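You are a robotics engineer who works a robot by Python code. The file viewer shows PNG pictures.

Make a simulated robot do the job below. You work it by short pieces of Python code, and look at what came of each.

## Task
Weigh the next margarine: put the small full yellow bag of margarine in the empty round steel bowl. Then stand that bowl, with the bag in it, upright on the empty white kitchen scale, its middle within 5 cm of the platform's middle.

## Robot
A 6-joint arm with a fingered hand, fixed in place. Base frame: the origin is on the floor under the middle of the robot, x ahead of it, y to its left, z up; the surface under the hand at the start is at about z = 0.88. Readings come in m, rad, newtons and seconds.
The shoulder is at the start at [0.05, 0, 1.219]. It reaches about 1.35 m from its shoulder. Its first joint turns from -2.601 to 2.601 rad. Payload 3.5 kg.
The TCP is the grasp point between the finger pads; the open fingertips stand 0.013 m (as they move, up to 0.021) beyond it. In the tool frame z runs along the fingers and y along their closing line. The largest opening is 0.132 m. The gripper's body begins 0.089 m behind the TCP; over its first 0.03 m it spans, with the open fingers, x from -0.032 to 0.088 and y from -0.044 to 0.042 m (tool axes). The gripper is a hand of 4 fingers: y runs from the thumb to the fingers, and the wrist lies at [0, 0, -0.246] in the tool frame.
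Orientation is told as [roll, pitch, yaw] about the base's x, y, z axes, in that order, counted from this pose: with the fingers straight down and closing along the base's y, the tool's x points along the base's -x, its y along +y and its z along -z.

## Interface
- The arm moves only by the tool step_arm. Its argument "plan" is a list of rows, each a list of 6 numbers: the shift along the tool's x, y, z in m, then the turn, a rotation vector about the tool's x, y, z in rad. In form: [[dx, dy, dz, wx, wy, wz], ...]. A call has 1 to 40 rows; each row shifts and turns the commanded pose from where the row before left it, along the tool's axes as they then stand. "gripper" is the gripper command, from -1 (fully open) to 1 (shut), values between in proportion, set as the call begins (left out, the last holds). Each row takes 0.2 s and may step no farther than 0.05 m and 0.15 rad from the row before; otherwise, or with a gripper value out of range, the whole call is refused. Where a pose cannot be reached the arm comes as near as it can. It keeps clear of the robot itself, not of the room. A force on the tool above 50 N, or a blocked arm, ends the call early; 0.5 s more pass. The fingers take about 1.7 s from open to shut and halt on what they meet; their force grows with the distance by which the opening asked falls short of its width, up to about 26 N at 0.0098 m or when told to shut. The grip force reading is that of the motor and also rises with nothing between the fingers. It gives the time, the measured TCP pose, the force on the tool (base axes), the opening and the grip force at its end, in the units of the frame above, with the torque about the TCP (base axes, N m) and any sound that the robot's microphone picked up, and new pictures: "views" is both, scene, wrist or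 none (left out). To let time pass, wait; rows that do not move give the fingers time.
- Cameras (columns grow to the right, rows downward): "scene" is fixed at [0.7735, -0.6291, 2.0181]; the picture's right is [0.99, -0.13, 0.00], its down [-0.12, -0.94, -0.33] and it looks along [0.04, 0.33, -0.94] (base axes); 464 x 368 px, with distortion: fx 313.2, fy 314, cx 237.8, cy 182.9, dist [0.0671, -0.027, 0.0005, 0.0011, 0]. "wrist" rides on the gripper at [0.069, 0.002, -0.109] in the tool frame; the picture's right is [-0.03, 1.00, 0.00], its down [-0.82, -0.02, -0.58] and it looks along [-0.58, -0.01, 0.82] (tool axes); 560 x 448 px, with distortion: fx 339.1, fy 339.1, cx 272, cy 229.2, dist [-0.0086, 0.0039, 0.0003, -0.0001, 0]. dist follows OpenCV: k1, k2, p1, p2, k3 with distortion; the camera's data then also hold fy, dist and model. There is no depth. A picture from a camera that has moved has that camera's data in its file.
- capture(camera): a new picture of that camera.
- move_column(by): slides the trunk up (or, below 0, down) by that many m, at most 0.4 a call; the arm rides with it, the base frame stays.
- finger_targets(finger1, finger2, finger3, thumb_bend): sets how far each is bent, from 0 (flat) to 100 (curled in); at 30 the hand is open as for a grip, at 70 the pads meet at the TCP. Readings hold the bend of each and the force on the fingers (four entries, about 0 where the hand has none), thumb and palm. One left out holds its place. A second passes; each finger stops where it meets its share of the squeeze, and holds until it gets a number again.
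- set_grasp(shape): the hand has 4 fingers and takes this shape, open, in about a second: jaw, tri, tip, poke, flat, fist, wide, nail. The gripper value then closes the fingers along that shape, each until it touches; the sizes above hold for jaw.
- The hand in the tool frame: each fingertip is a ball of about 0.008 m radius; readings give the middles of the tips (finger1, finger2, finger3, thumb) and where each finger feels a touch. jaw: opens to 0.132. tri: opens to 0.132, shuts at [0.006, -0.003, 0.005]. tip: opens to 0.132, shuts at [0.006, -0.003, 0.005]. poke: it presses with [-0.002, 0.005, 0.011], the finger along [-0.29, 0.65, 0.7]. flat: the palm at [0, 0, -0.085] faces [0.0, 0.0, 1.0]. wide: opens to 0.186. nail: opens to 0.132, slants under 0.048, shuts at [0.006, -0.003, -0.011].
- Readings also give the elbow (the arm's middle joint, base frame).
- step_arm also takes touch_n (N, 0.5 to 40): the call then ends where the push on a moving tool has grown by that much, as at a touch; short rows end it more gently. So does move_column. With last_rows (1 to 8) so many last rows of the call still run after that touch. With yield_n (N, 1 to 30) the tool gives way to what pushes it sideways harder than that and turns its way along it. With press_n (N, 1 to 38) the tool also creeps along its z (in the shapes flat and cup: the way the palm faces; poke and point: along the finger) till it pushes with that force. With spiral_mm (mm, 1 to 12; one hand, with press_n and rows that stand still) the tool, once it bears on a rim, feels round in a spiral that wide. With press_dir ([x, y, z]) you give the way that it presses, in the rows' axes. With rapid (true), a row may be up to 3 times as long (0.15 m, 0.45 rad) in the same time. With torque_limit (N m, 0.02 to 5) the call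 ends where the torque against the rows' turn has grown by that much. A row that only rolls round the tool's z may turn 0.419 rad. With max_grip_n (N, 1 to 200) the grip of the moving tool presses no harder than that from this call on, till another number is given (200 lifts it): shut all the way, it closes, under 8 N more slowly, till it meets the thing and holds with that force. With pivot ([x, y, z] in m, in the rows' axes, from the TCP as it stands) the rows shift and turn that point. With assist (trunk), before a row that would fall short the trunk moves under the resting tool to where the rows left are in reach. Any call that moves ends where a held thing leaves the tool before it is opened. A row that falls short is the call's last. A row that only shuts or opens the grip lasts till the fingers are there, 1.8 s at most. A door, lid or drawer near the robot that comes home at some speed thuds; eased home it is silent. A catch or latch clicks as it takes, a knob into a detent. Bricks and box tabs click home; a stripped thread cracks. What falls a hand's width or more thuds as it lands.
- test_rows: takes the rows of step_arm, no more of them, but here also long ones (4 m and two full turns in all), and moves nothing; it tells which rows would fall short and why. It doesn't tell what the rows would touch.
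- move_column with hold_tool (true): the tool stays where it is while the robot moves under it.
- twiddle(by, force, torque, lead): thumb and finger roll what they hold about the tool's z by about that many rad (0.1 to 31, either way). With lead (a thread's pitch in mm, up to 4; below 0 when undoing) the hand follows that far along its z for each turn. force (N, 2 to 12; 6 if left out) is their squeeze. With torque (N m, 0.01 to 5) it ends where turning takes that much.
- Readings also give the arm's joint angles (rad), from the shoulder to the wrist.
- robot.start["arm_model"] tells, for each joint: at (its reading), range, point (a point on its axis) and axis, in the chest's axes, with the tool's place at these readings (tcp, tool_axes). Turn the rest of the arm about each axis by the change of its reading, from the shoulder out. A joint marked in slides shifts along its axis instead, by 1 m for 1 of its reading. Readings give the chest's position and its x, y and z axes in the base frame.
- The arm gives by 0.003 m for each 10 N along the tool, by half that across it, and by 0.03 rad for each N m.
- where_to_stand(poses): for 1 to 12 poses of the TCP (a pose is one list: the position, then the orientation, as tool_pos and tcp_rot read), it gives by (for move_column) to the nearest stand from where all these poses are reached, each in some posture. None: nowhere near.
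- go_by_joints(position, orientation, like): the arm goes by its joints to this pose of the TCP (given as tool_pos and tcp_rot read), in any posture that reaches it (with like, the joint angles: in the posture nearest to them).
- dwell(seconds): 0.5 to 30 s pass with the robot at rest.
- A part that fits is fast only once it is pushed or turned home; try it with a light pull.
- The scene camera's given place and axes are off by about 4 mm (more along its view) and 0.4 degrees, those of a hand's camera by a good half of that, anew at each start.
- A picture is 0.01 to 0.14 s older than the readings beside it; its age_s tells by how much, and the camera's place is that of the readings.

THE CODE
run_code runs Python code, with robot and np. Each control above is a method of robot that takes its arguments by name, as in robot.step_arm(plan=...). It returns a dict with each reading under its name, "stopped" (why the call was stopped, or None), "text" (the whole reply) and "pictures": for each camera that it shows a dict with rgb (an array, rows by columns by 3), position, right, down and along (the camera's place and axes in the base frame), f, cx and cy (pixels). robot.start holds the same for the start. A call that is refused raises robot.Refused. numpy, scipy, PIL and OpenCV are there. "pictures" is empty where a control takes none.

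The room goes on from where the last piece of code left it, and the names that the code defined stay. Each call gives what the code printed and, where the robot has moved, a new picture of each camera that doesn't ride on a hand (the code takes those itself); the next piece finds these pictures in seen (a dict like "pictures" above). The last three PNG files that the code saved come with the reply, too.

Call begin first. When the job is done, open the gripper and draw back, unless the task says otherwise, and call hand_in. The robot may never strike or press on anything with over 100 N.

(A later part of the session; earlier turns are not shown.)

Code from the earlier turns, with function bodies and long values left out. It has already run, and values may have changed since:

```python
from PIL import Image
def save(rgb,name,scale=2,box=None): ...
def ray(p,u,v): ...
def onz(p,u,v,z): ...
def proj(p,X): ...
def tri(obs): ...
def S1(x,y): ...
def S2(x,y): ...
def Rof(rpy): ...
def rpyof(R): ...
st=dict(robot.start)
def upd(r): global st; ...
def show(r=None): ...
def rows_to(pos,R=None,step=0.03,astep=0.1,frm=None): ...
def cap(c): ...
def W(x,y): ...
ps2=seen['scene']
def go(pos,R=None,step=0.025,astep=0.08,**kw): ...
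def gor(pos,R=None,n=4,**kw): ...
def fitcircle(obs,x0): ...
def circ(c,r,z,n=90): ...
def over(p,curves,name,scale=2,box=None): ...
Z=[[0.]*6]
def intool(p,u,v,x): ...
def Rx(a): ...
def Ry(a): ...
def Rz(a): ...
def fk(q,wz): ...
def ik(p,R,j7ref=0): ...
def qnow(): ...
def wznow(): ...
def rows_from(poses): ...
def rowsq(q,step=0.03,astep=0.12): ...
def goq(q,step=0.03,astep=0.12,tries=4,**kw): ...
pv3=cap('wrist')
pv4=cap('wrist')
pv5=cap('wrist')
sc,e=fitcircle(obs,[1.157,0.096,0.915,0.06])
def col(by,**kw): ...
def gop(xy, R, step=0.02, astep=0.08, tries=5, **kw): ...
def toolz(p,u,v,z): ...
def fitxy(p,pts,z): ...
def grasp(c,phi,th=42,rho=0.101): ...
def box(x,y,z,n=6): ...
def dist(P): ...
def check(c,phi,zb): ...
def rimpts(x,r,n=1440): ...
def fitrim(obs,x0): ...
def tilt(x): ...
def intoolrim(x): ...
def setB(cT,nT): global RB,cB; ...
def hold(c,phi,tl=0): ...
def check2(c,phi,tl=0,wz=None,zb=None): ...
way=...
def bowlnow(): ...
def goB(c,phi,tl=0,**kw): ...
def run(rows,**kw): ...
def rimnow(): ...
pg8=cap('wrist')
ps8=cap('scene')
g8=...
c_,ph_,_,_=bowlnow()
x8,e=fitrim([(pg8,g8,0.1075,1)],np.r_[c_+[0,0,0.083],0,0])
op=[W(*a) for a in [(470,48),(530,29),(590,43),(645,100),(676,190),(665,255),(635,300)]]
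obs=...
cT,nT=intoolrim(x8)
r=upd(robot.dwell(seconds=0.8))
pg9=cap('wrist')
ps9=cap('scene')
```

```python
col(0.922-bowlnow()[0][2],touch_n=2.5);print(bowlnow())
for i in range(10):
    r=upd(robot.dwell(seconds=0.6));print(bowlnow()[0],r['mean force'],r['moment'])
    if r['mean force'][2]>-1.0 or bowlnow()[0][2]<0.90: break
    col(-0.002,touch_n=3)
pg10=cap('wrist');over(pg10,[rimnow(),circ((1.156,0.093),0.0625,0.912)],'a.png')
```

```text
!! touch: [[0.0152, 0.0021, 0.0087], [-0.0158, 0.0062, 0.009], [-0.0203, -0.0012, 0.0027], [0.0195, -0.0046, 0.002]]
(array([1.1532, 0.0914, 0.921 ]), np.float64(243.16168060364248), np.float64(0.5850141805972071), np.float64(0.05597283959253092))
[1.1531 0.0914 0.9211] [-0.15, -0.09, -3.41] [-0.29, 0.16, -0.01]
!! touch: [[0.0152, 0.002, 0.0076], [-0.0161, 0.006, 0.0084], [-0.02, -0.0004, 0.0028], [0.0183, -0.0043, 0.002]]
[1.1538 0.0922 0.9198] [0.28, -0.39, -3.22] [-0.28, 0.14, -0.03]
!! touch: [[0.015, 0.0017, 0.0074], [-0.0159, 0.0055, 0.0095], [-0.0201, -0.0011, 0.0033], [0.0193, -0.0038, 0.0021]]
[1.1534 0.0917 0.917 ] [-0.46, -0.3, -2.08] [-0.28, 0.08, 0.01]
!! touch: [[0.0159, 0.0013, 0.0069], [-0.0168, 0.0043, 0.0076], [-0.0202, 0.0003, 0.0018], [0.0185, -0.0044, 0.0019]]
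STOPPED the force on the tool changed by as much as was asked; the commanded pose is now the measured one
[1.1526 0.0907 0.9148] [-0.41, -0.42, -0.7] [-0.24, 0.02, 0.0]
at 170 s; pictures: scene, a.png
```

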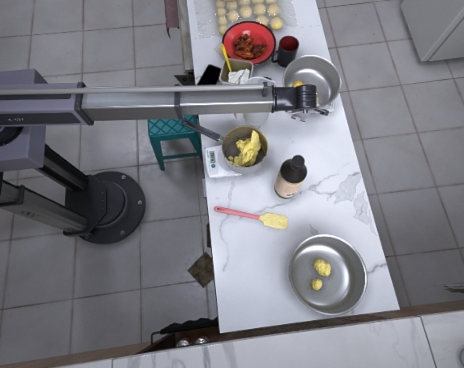

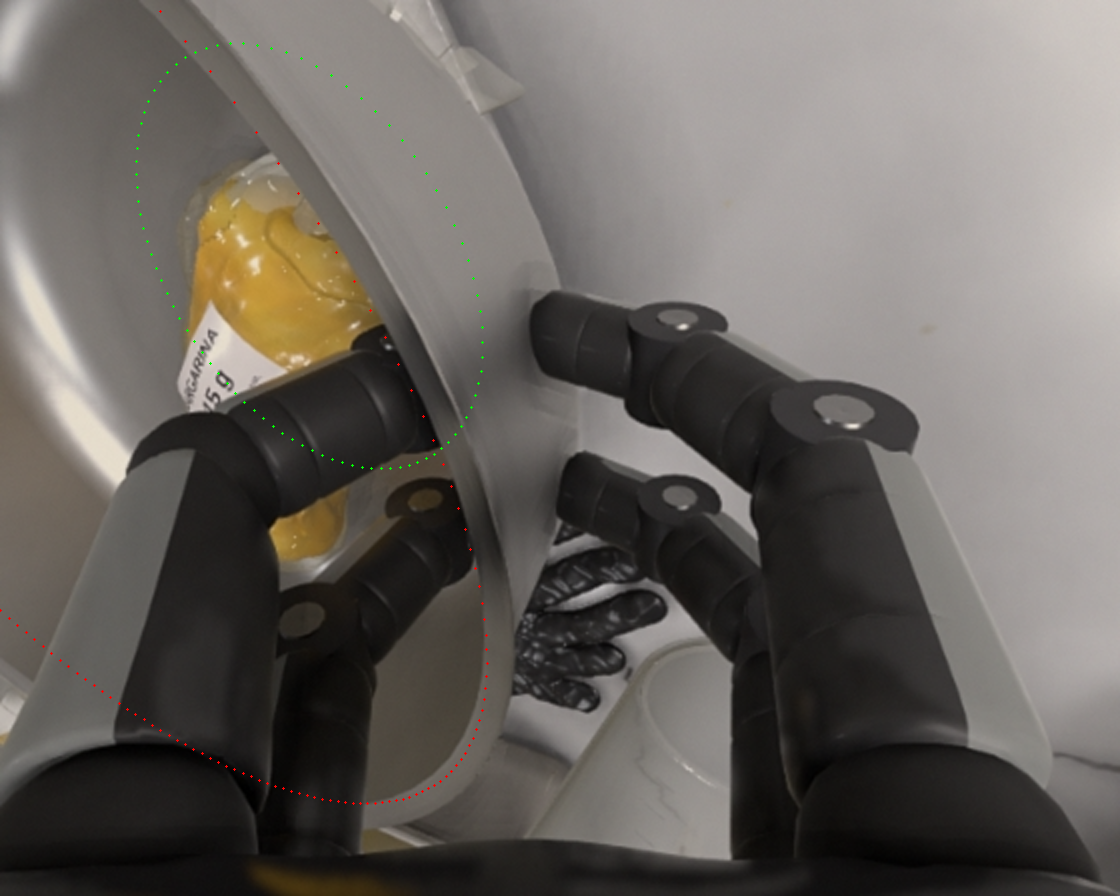

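```python
g10=[np.array(W(*a)) for a in [(165,0),(238,100),(310,198),(380,300),(432,390),(476,500),(499,620),(494,725),(460,790),(385,822),(30,680),(5,660)]]
c_,ph_,_,_=bowlnow()
x10,e=fitrim([(pg10,g10,0.1075,1)],np.r_[c_+[0,0,0.083],0,0]);print(x10,e,tilt(x10))
over(pg10,[rimpts(x10,0.1075,200)],'a.png');print(st['text'])
```

```text
[ 1.1496  0.0872  1.0032  0.0548 -0.0232] 2.246776312332602 (array([-0.0232, -0.0547,  0.9982]), np.float64(3.4073156333739214), np.float64(-112.95147786578832))
t: 169.8
tool_pos: [1.108, 0.0036, 0.9546]
tcp_rot: [-0.456, -0.004, 2.607]
wrist_force: [-0.5, -0.6, -0.1]
mean force: [-0.41, -0.42, -0.7]
moment: [-0.24, 0.02, 0.0]
finger_gap: 0.0076
finger_force: 26.2
shape: jaw
bend: [72.0, 70.0, 72.0, 68.0]
finger forces: [18.3, 23.1, 22.7, 0.0, 18.9, 0.1]
fingertips: [[0.0185, 0.0051, 0.0023], [-0.0177, 0.0084, 0.0029], [-0.0175, -0.0049, 0.0037], [0.0183, -0.0071, 0.0027]]
touch: [[0.0168, 0.0006, 0.007], [-0.0163, 0.0048, 0.0084], [-0.0197, -0.0001, 0.0022], [0.0189, -0.004, 0.0024]]
joint angles: [0.089, 0.0, 0.264, 0.264, 0.419, -1.384, 1.977]
elbow: [0.9553, -0.0823, 1.1758]
trunk travel left (down, up): [-0.841, 0.129]
chest position: [0.0004, -0.0005, 1.1764]
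chest axes: [[1.0, 0.0, 0.0], [0.0, 1.0, 0.0], [0.0, 0.0, 1.0]]
at 170 s; pictures: a.png
```

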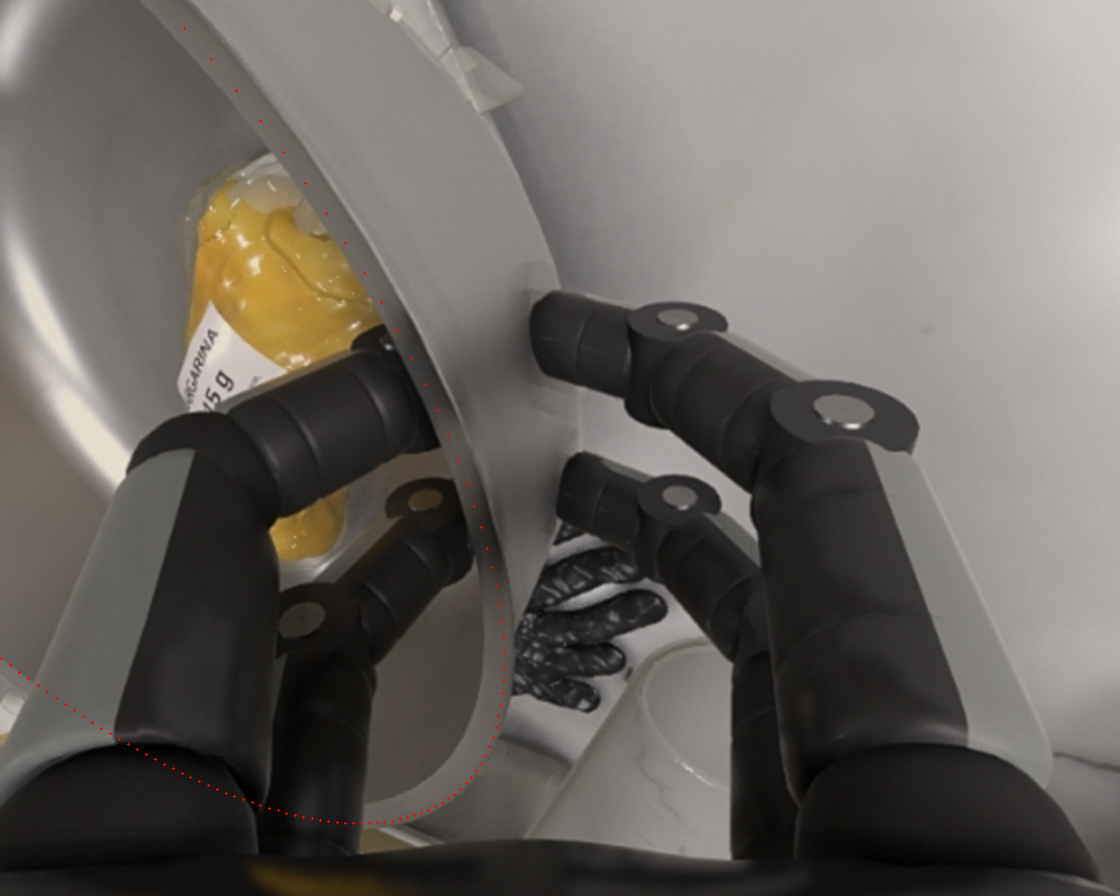

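```python
for g in [16,10,6,3]:
    r=upd(robot.step_arm(plan=Z*4,max_grip_n=g));print(g,r['stopped'],r['mean force'],r['moment'],r['finger_force'],r['finger_gap'],[l for l in r['text'].split('\n') if 'sound' in l])
pg11=cap('wrist');over(pg11,[circ((1.153,0.092),0.1075,0.998,200)],'a.png')
r=upd(robot.step_arm(plan=Z*5,gripper=0.3));print(r['text'])
pg12=cap('wrist');over(pg12,[circ((1.153,0.092),0.1075,0.998,200)],'b.png')
```

```text
16 None [-0.21, 0.16, 0.37] [-0.17, -0.02, 0.02] 16.1 0.0082 []
10 None [0.14, 1.08, 1.84] [-0.09, -0.07, 0.03] 10.7 0.0073 []
6 None [0.16, 1.59, 2.61] [-0.03, 0.04, 0.02] 5.9 0.0082 []
3 None [0.26, 1.37, 2.39] [0.03, 0.05, 0.0] 3.1 0.0103 []
t: 178.2
tool_pos: [1.1076, 0.0038, 0.9547]
tcp_rot: [-0.454, -0.005, 2.608]
wrist_force: [0.3, -0.1, 0.3]
mean force: [0.12, 0.07, 0.01]
moment: [-0.01, 0.01, 0.03]
finger_gap: 0.0455
finger_force: 0.0
shape: jaw
bend: [56.0, 56.0, 56.0, 56.0]
finger forces: [0.1, 0.0, 0.0, 0.0, 0.1, 0.0]
fingertips: [[0.018, 0.0313, 0.0048], [-0.0181, 0.0305, 0.0052], [-0.0177, -0.0314, 0.0045], [0.0179, -0.0307, 0.005]]
joint angles: [0.089, 0.0, 0.264, 0.264, 0.415, -1.384, 1.977]
elbow: [0.953, -0.0815, 1.1739]
joints allow a turn about the tool's z of: [0.873, -4.887]
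trunk travel left (down, up): [-0.841, 0.129]
chest position: [0.0004, -0.0005, 1.1764]
chest axes: [[1.0, 0.0, 0.0], [0.0, 1.0, 0.0], [0.0, 0.0, 1.0]]
at 178 s; pictures: scene, a.png, b.png
```

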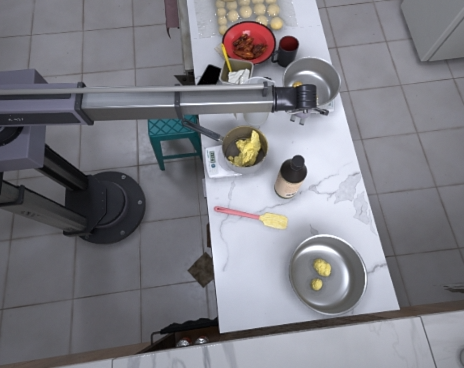

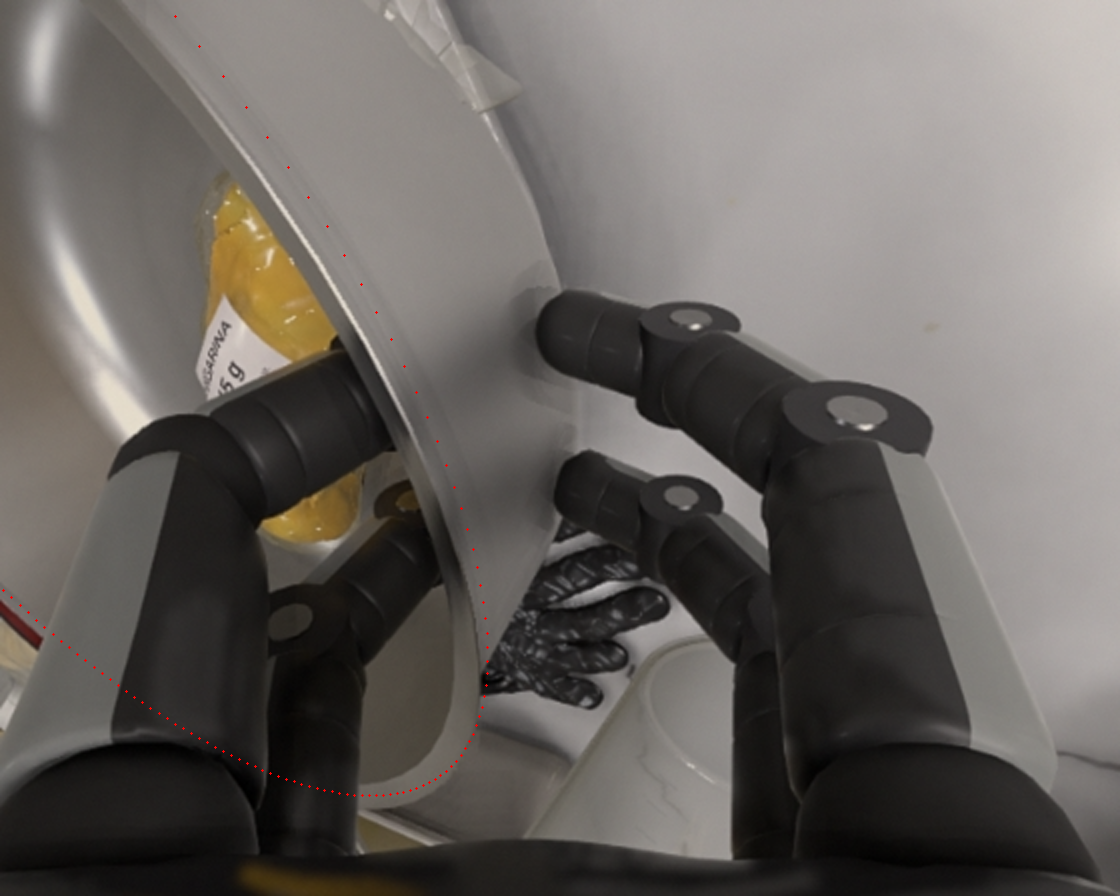

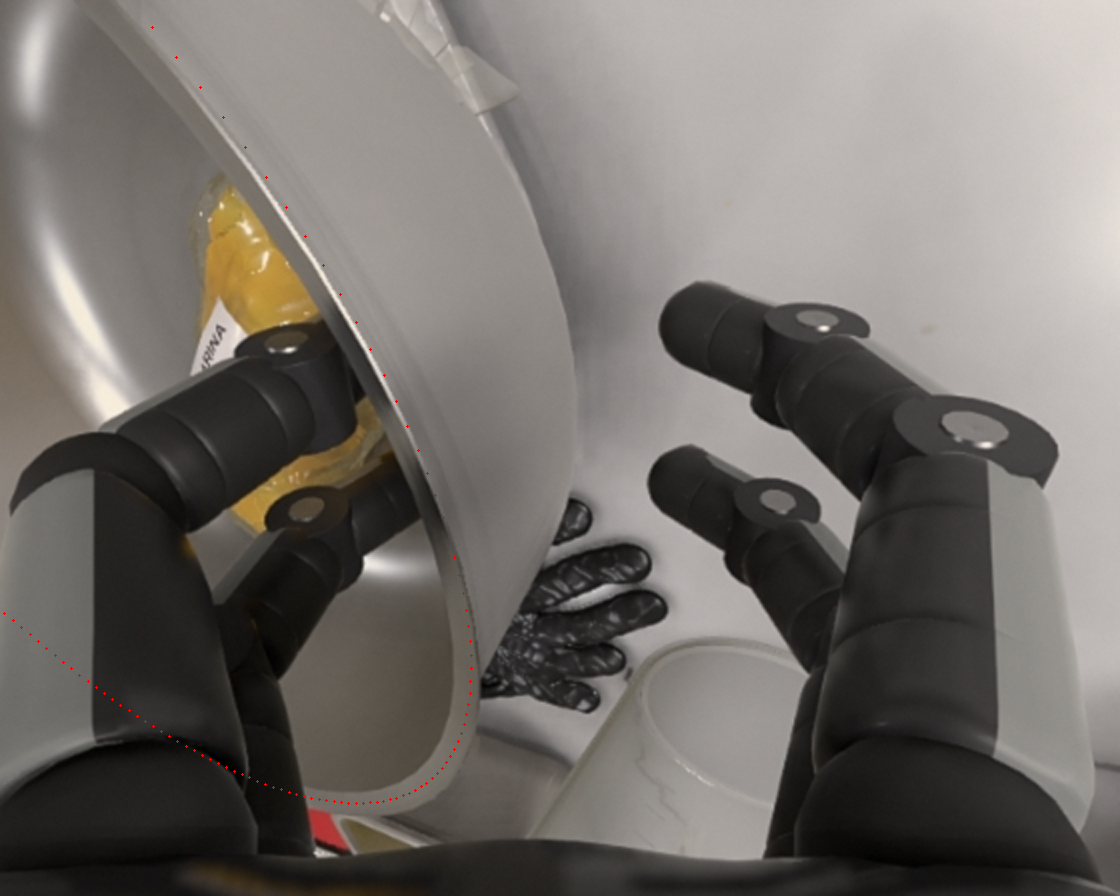

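```python
r=upd(robot.step_arm(plan=Z*3,gripper=0.08))
tips=np.array(st['fingertips'])@Rof(st['tcp_rot']).T+st['tool_pos']
print(np.c_[np.hypot(*(tips[:,:2]-[1.154,0.093]).T),tips[:,2]])
ok=col(0.09,touch_n=2.5);show()
if ok: col(st['trunk travel left (down, up)'][1]-0.002);show()
run(Z*5,gripper=-1)
pf1=cap('wrist');over(pf1,[circ((1.154,0.093),0.1075,0.998,200)],'a.png')
```

```text
[[0.1348 0.9337]
 [0.1324 0.9327]
 [0.0651 0.9668]
 [0.068  0.9668]]
  stopped None;  t 185.4;  tool_pos [1.1076, 0.0042, 1.0451];  tcp_rot [-0.452, -0.006, 2.608];  wrist_force [-0.7, 0.2, -0.3];  moment [0.0, -0.01, 0.0];  finger_gap 0.06;  finger_force 0.1;  finger forces [0.0, 0.0, 0.0, 0.0, 0.0, 0.0];  joint angles [0.089, 0.0, 0.264, 0.264, 0.415, -1.386, 1.979];  trunk travel left (down, up) [-0.931, 0.039];
  stopped None;  t 186.5;  tool_pos [1.1083, 0.0039, 1.0821];  tcp_rot [-0.452, -0.006, 2.608];  wrist_force [0.0, 0.1, 0.2];  moment [0.01, 0.05, 0.0];  finger_gap 0.06;  finger_force 0.0;  finger forces [0.1, 0.0, 0.1, 0.0, 0.1, 0.0];  joint angles [0.089, 0.0, 0.264, 0.264, 0.415, -1.386, 1.979];  trunk travel left (down, up) [-0.968, 0.002];
at 189 s; pictures: scene, a.png
```

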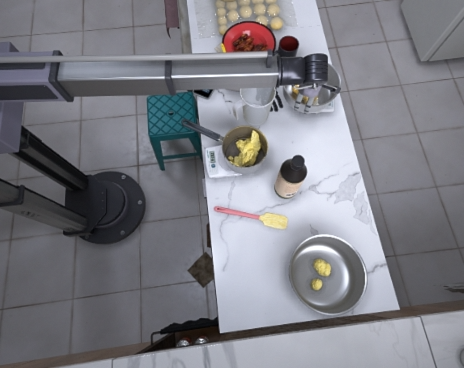

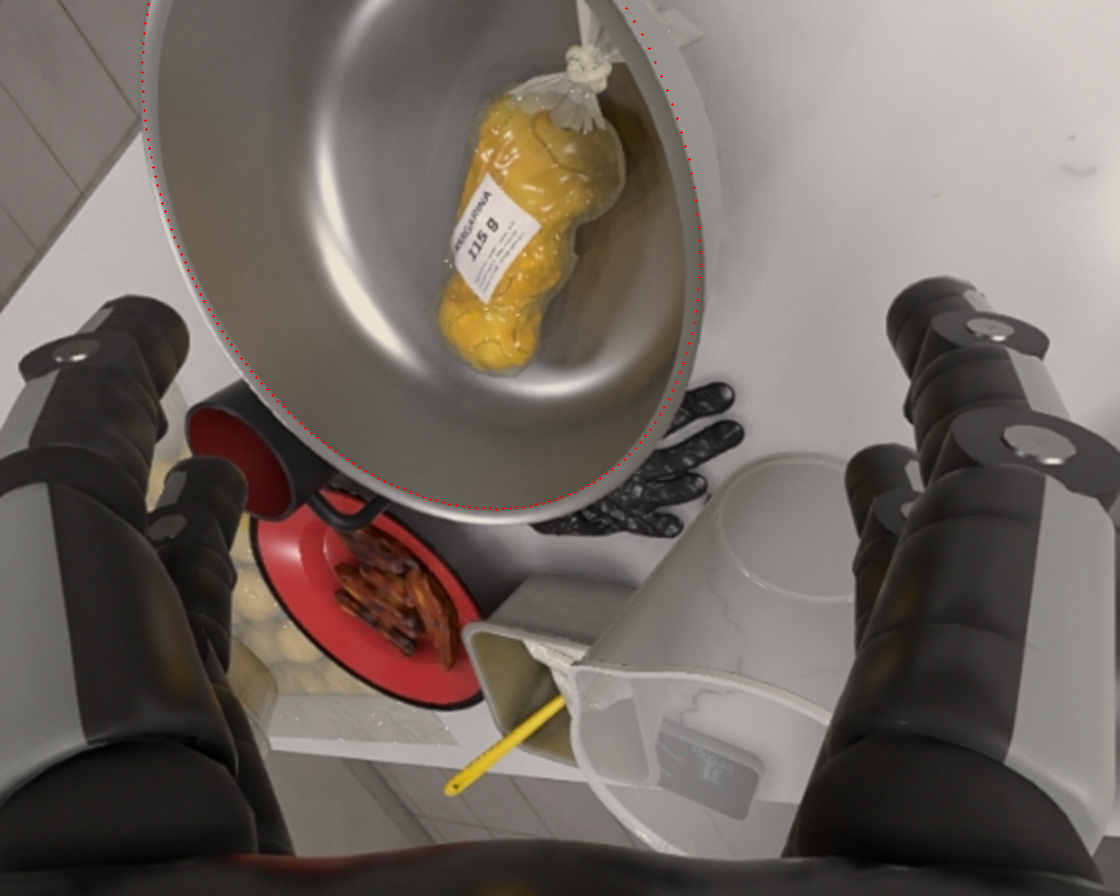

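```python
ok=goq([-0.05,1.0,0,-0.3,1.571])
if ok: ok=goq([0.0,0.80,0,-0.3,1.571])
pf2=cap('wrist');over(pf2,[circ((1.156,0.093),0.1108,0.998,120)],'a.png')
if ok: ok=goq([0.0,0.50,0,-0.3,1.571])
r=upd(robot.dwell(seconds=3));show()
pf3=cap('wrist');over(pf3,[circ((1.156,0.093),0.1108,0.998,120)],'b.png')
psf=cap('scene')
A=Image.fromarray(np.asarray(ps2['rgb']).astype(np.uint8)).crop((170,0,410,340));B=Image.fromarray(np.asarray(psf['rgb']).astype(np.uint8)).crop((170,0,410,340))
im=Image.new('RGB',(480,340));im.paste(A,(0,0));im.paste(B,(240,0));im.resize((1440,1020),Image.BICUBIC).save('c.png')
```

```text
stopped None;  t 199.4;  tool_pos [0.786, -0.0, 1.2301];  tcp_rot [-0.005, 1.271, 3.138];  wrist_force [-0.3, -0.2, -0.4];  moment [-0.04, 0.03, 0.02];  finger_gap 0.1314;  finger_force 0.1;  finger forces [0.0, 0.0, 0.0, 0.0, 0.1, 0.0];  joint angles [0.002, 0.0, 0.01, 0.01, 0.007, -0.3, 1.566];  trunk travel left (down, up) [-0.968, 0.002];
at 199 s; pictures: scene, a.png, b.png, c.png
```

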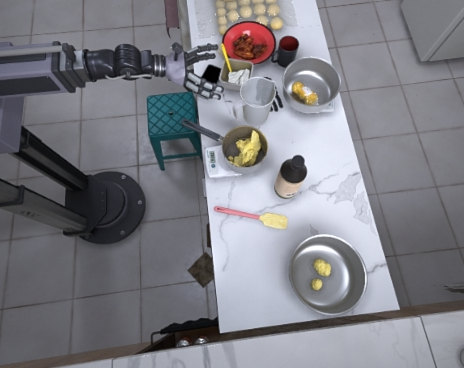

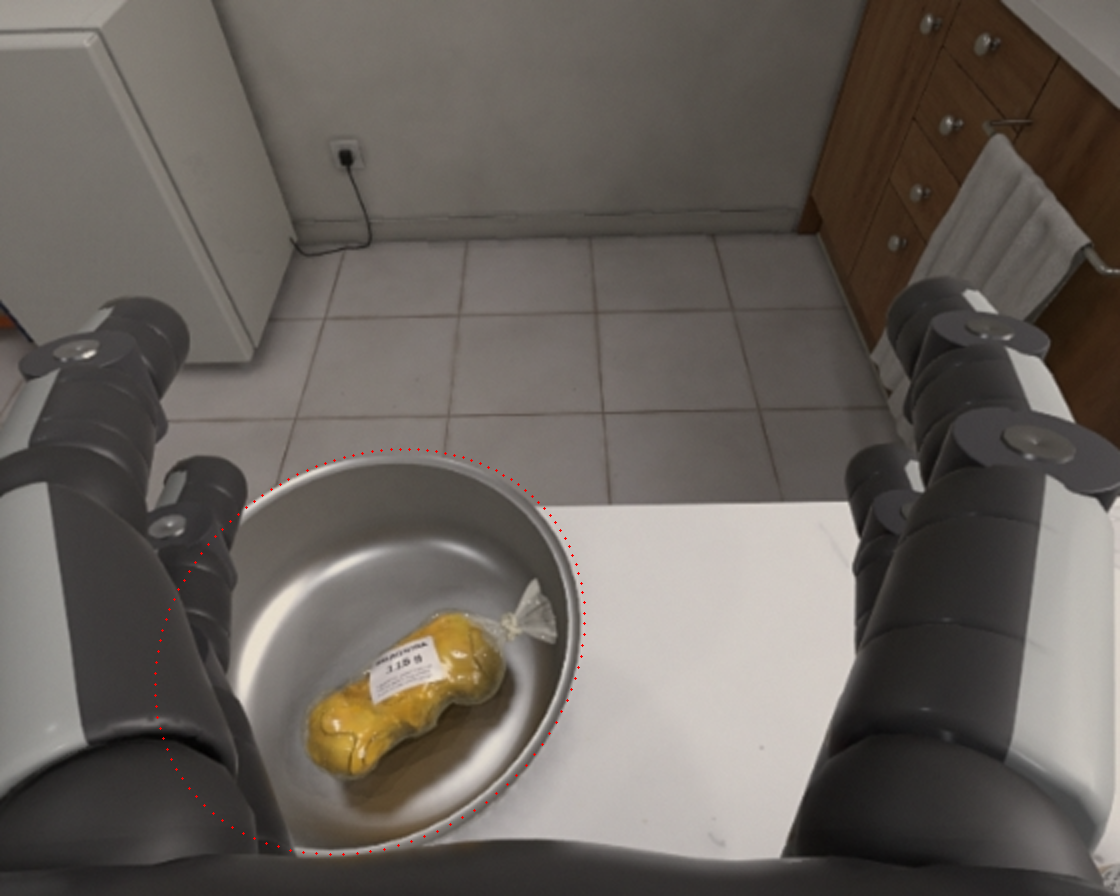

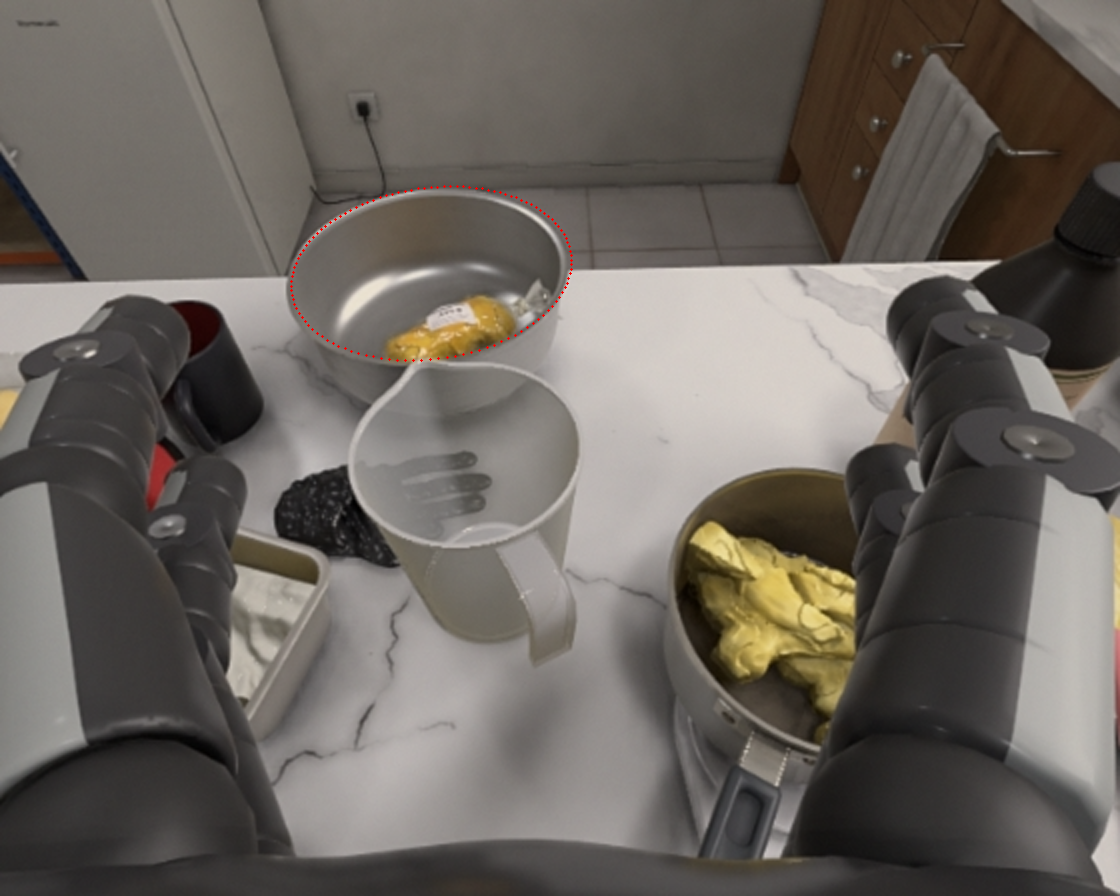

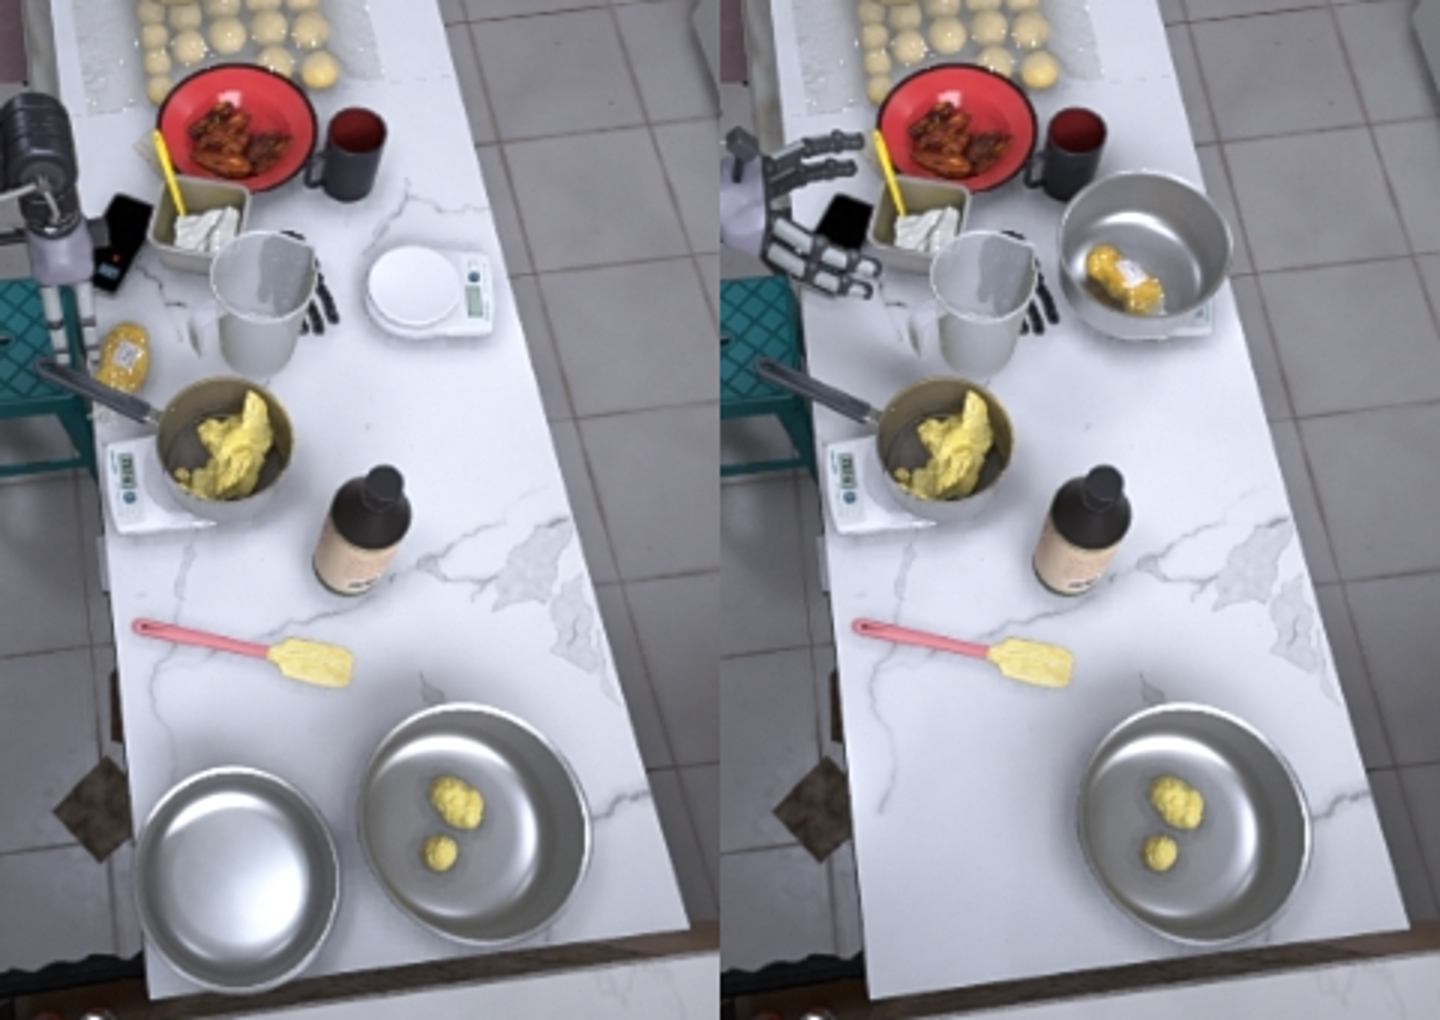

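Request:
hand_in()

```text
Handed in.
```

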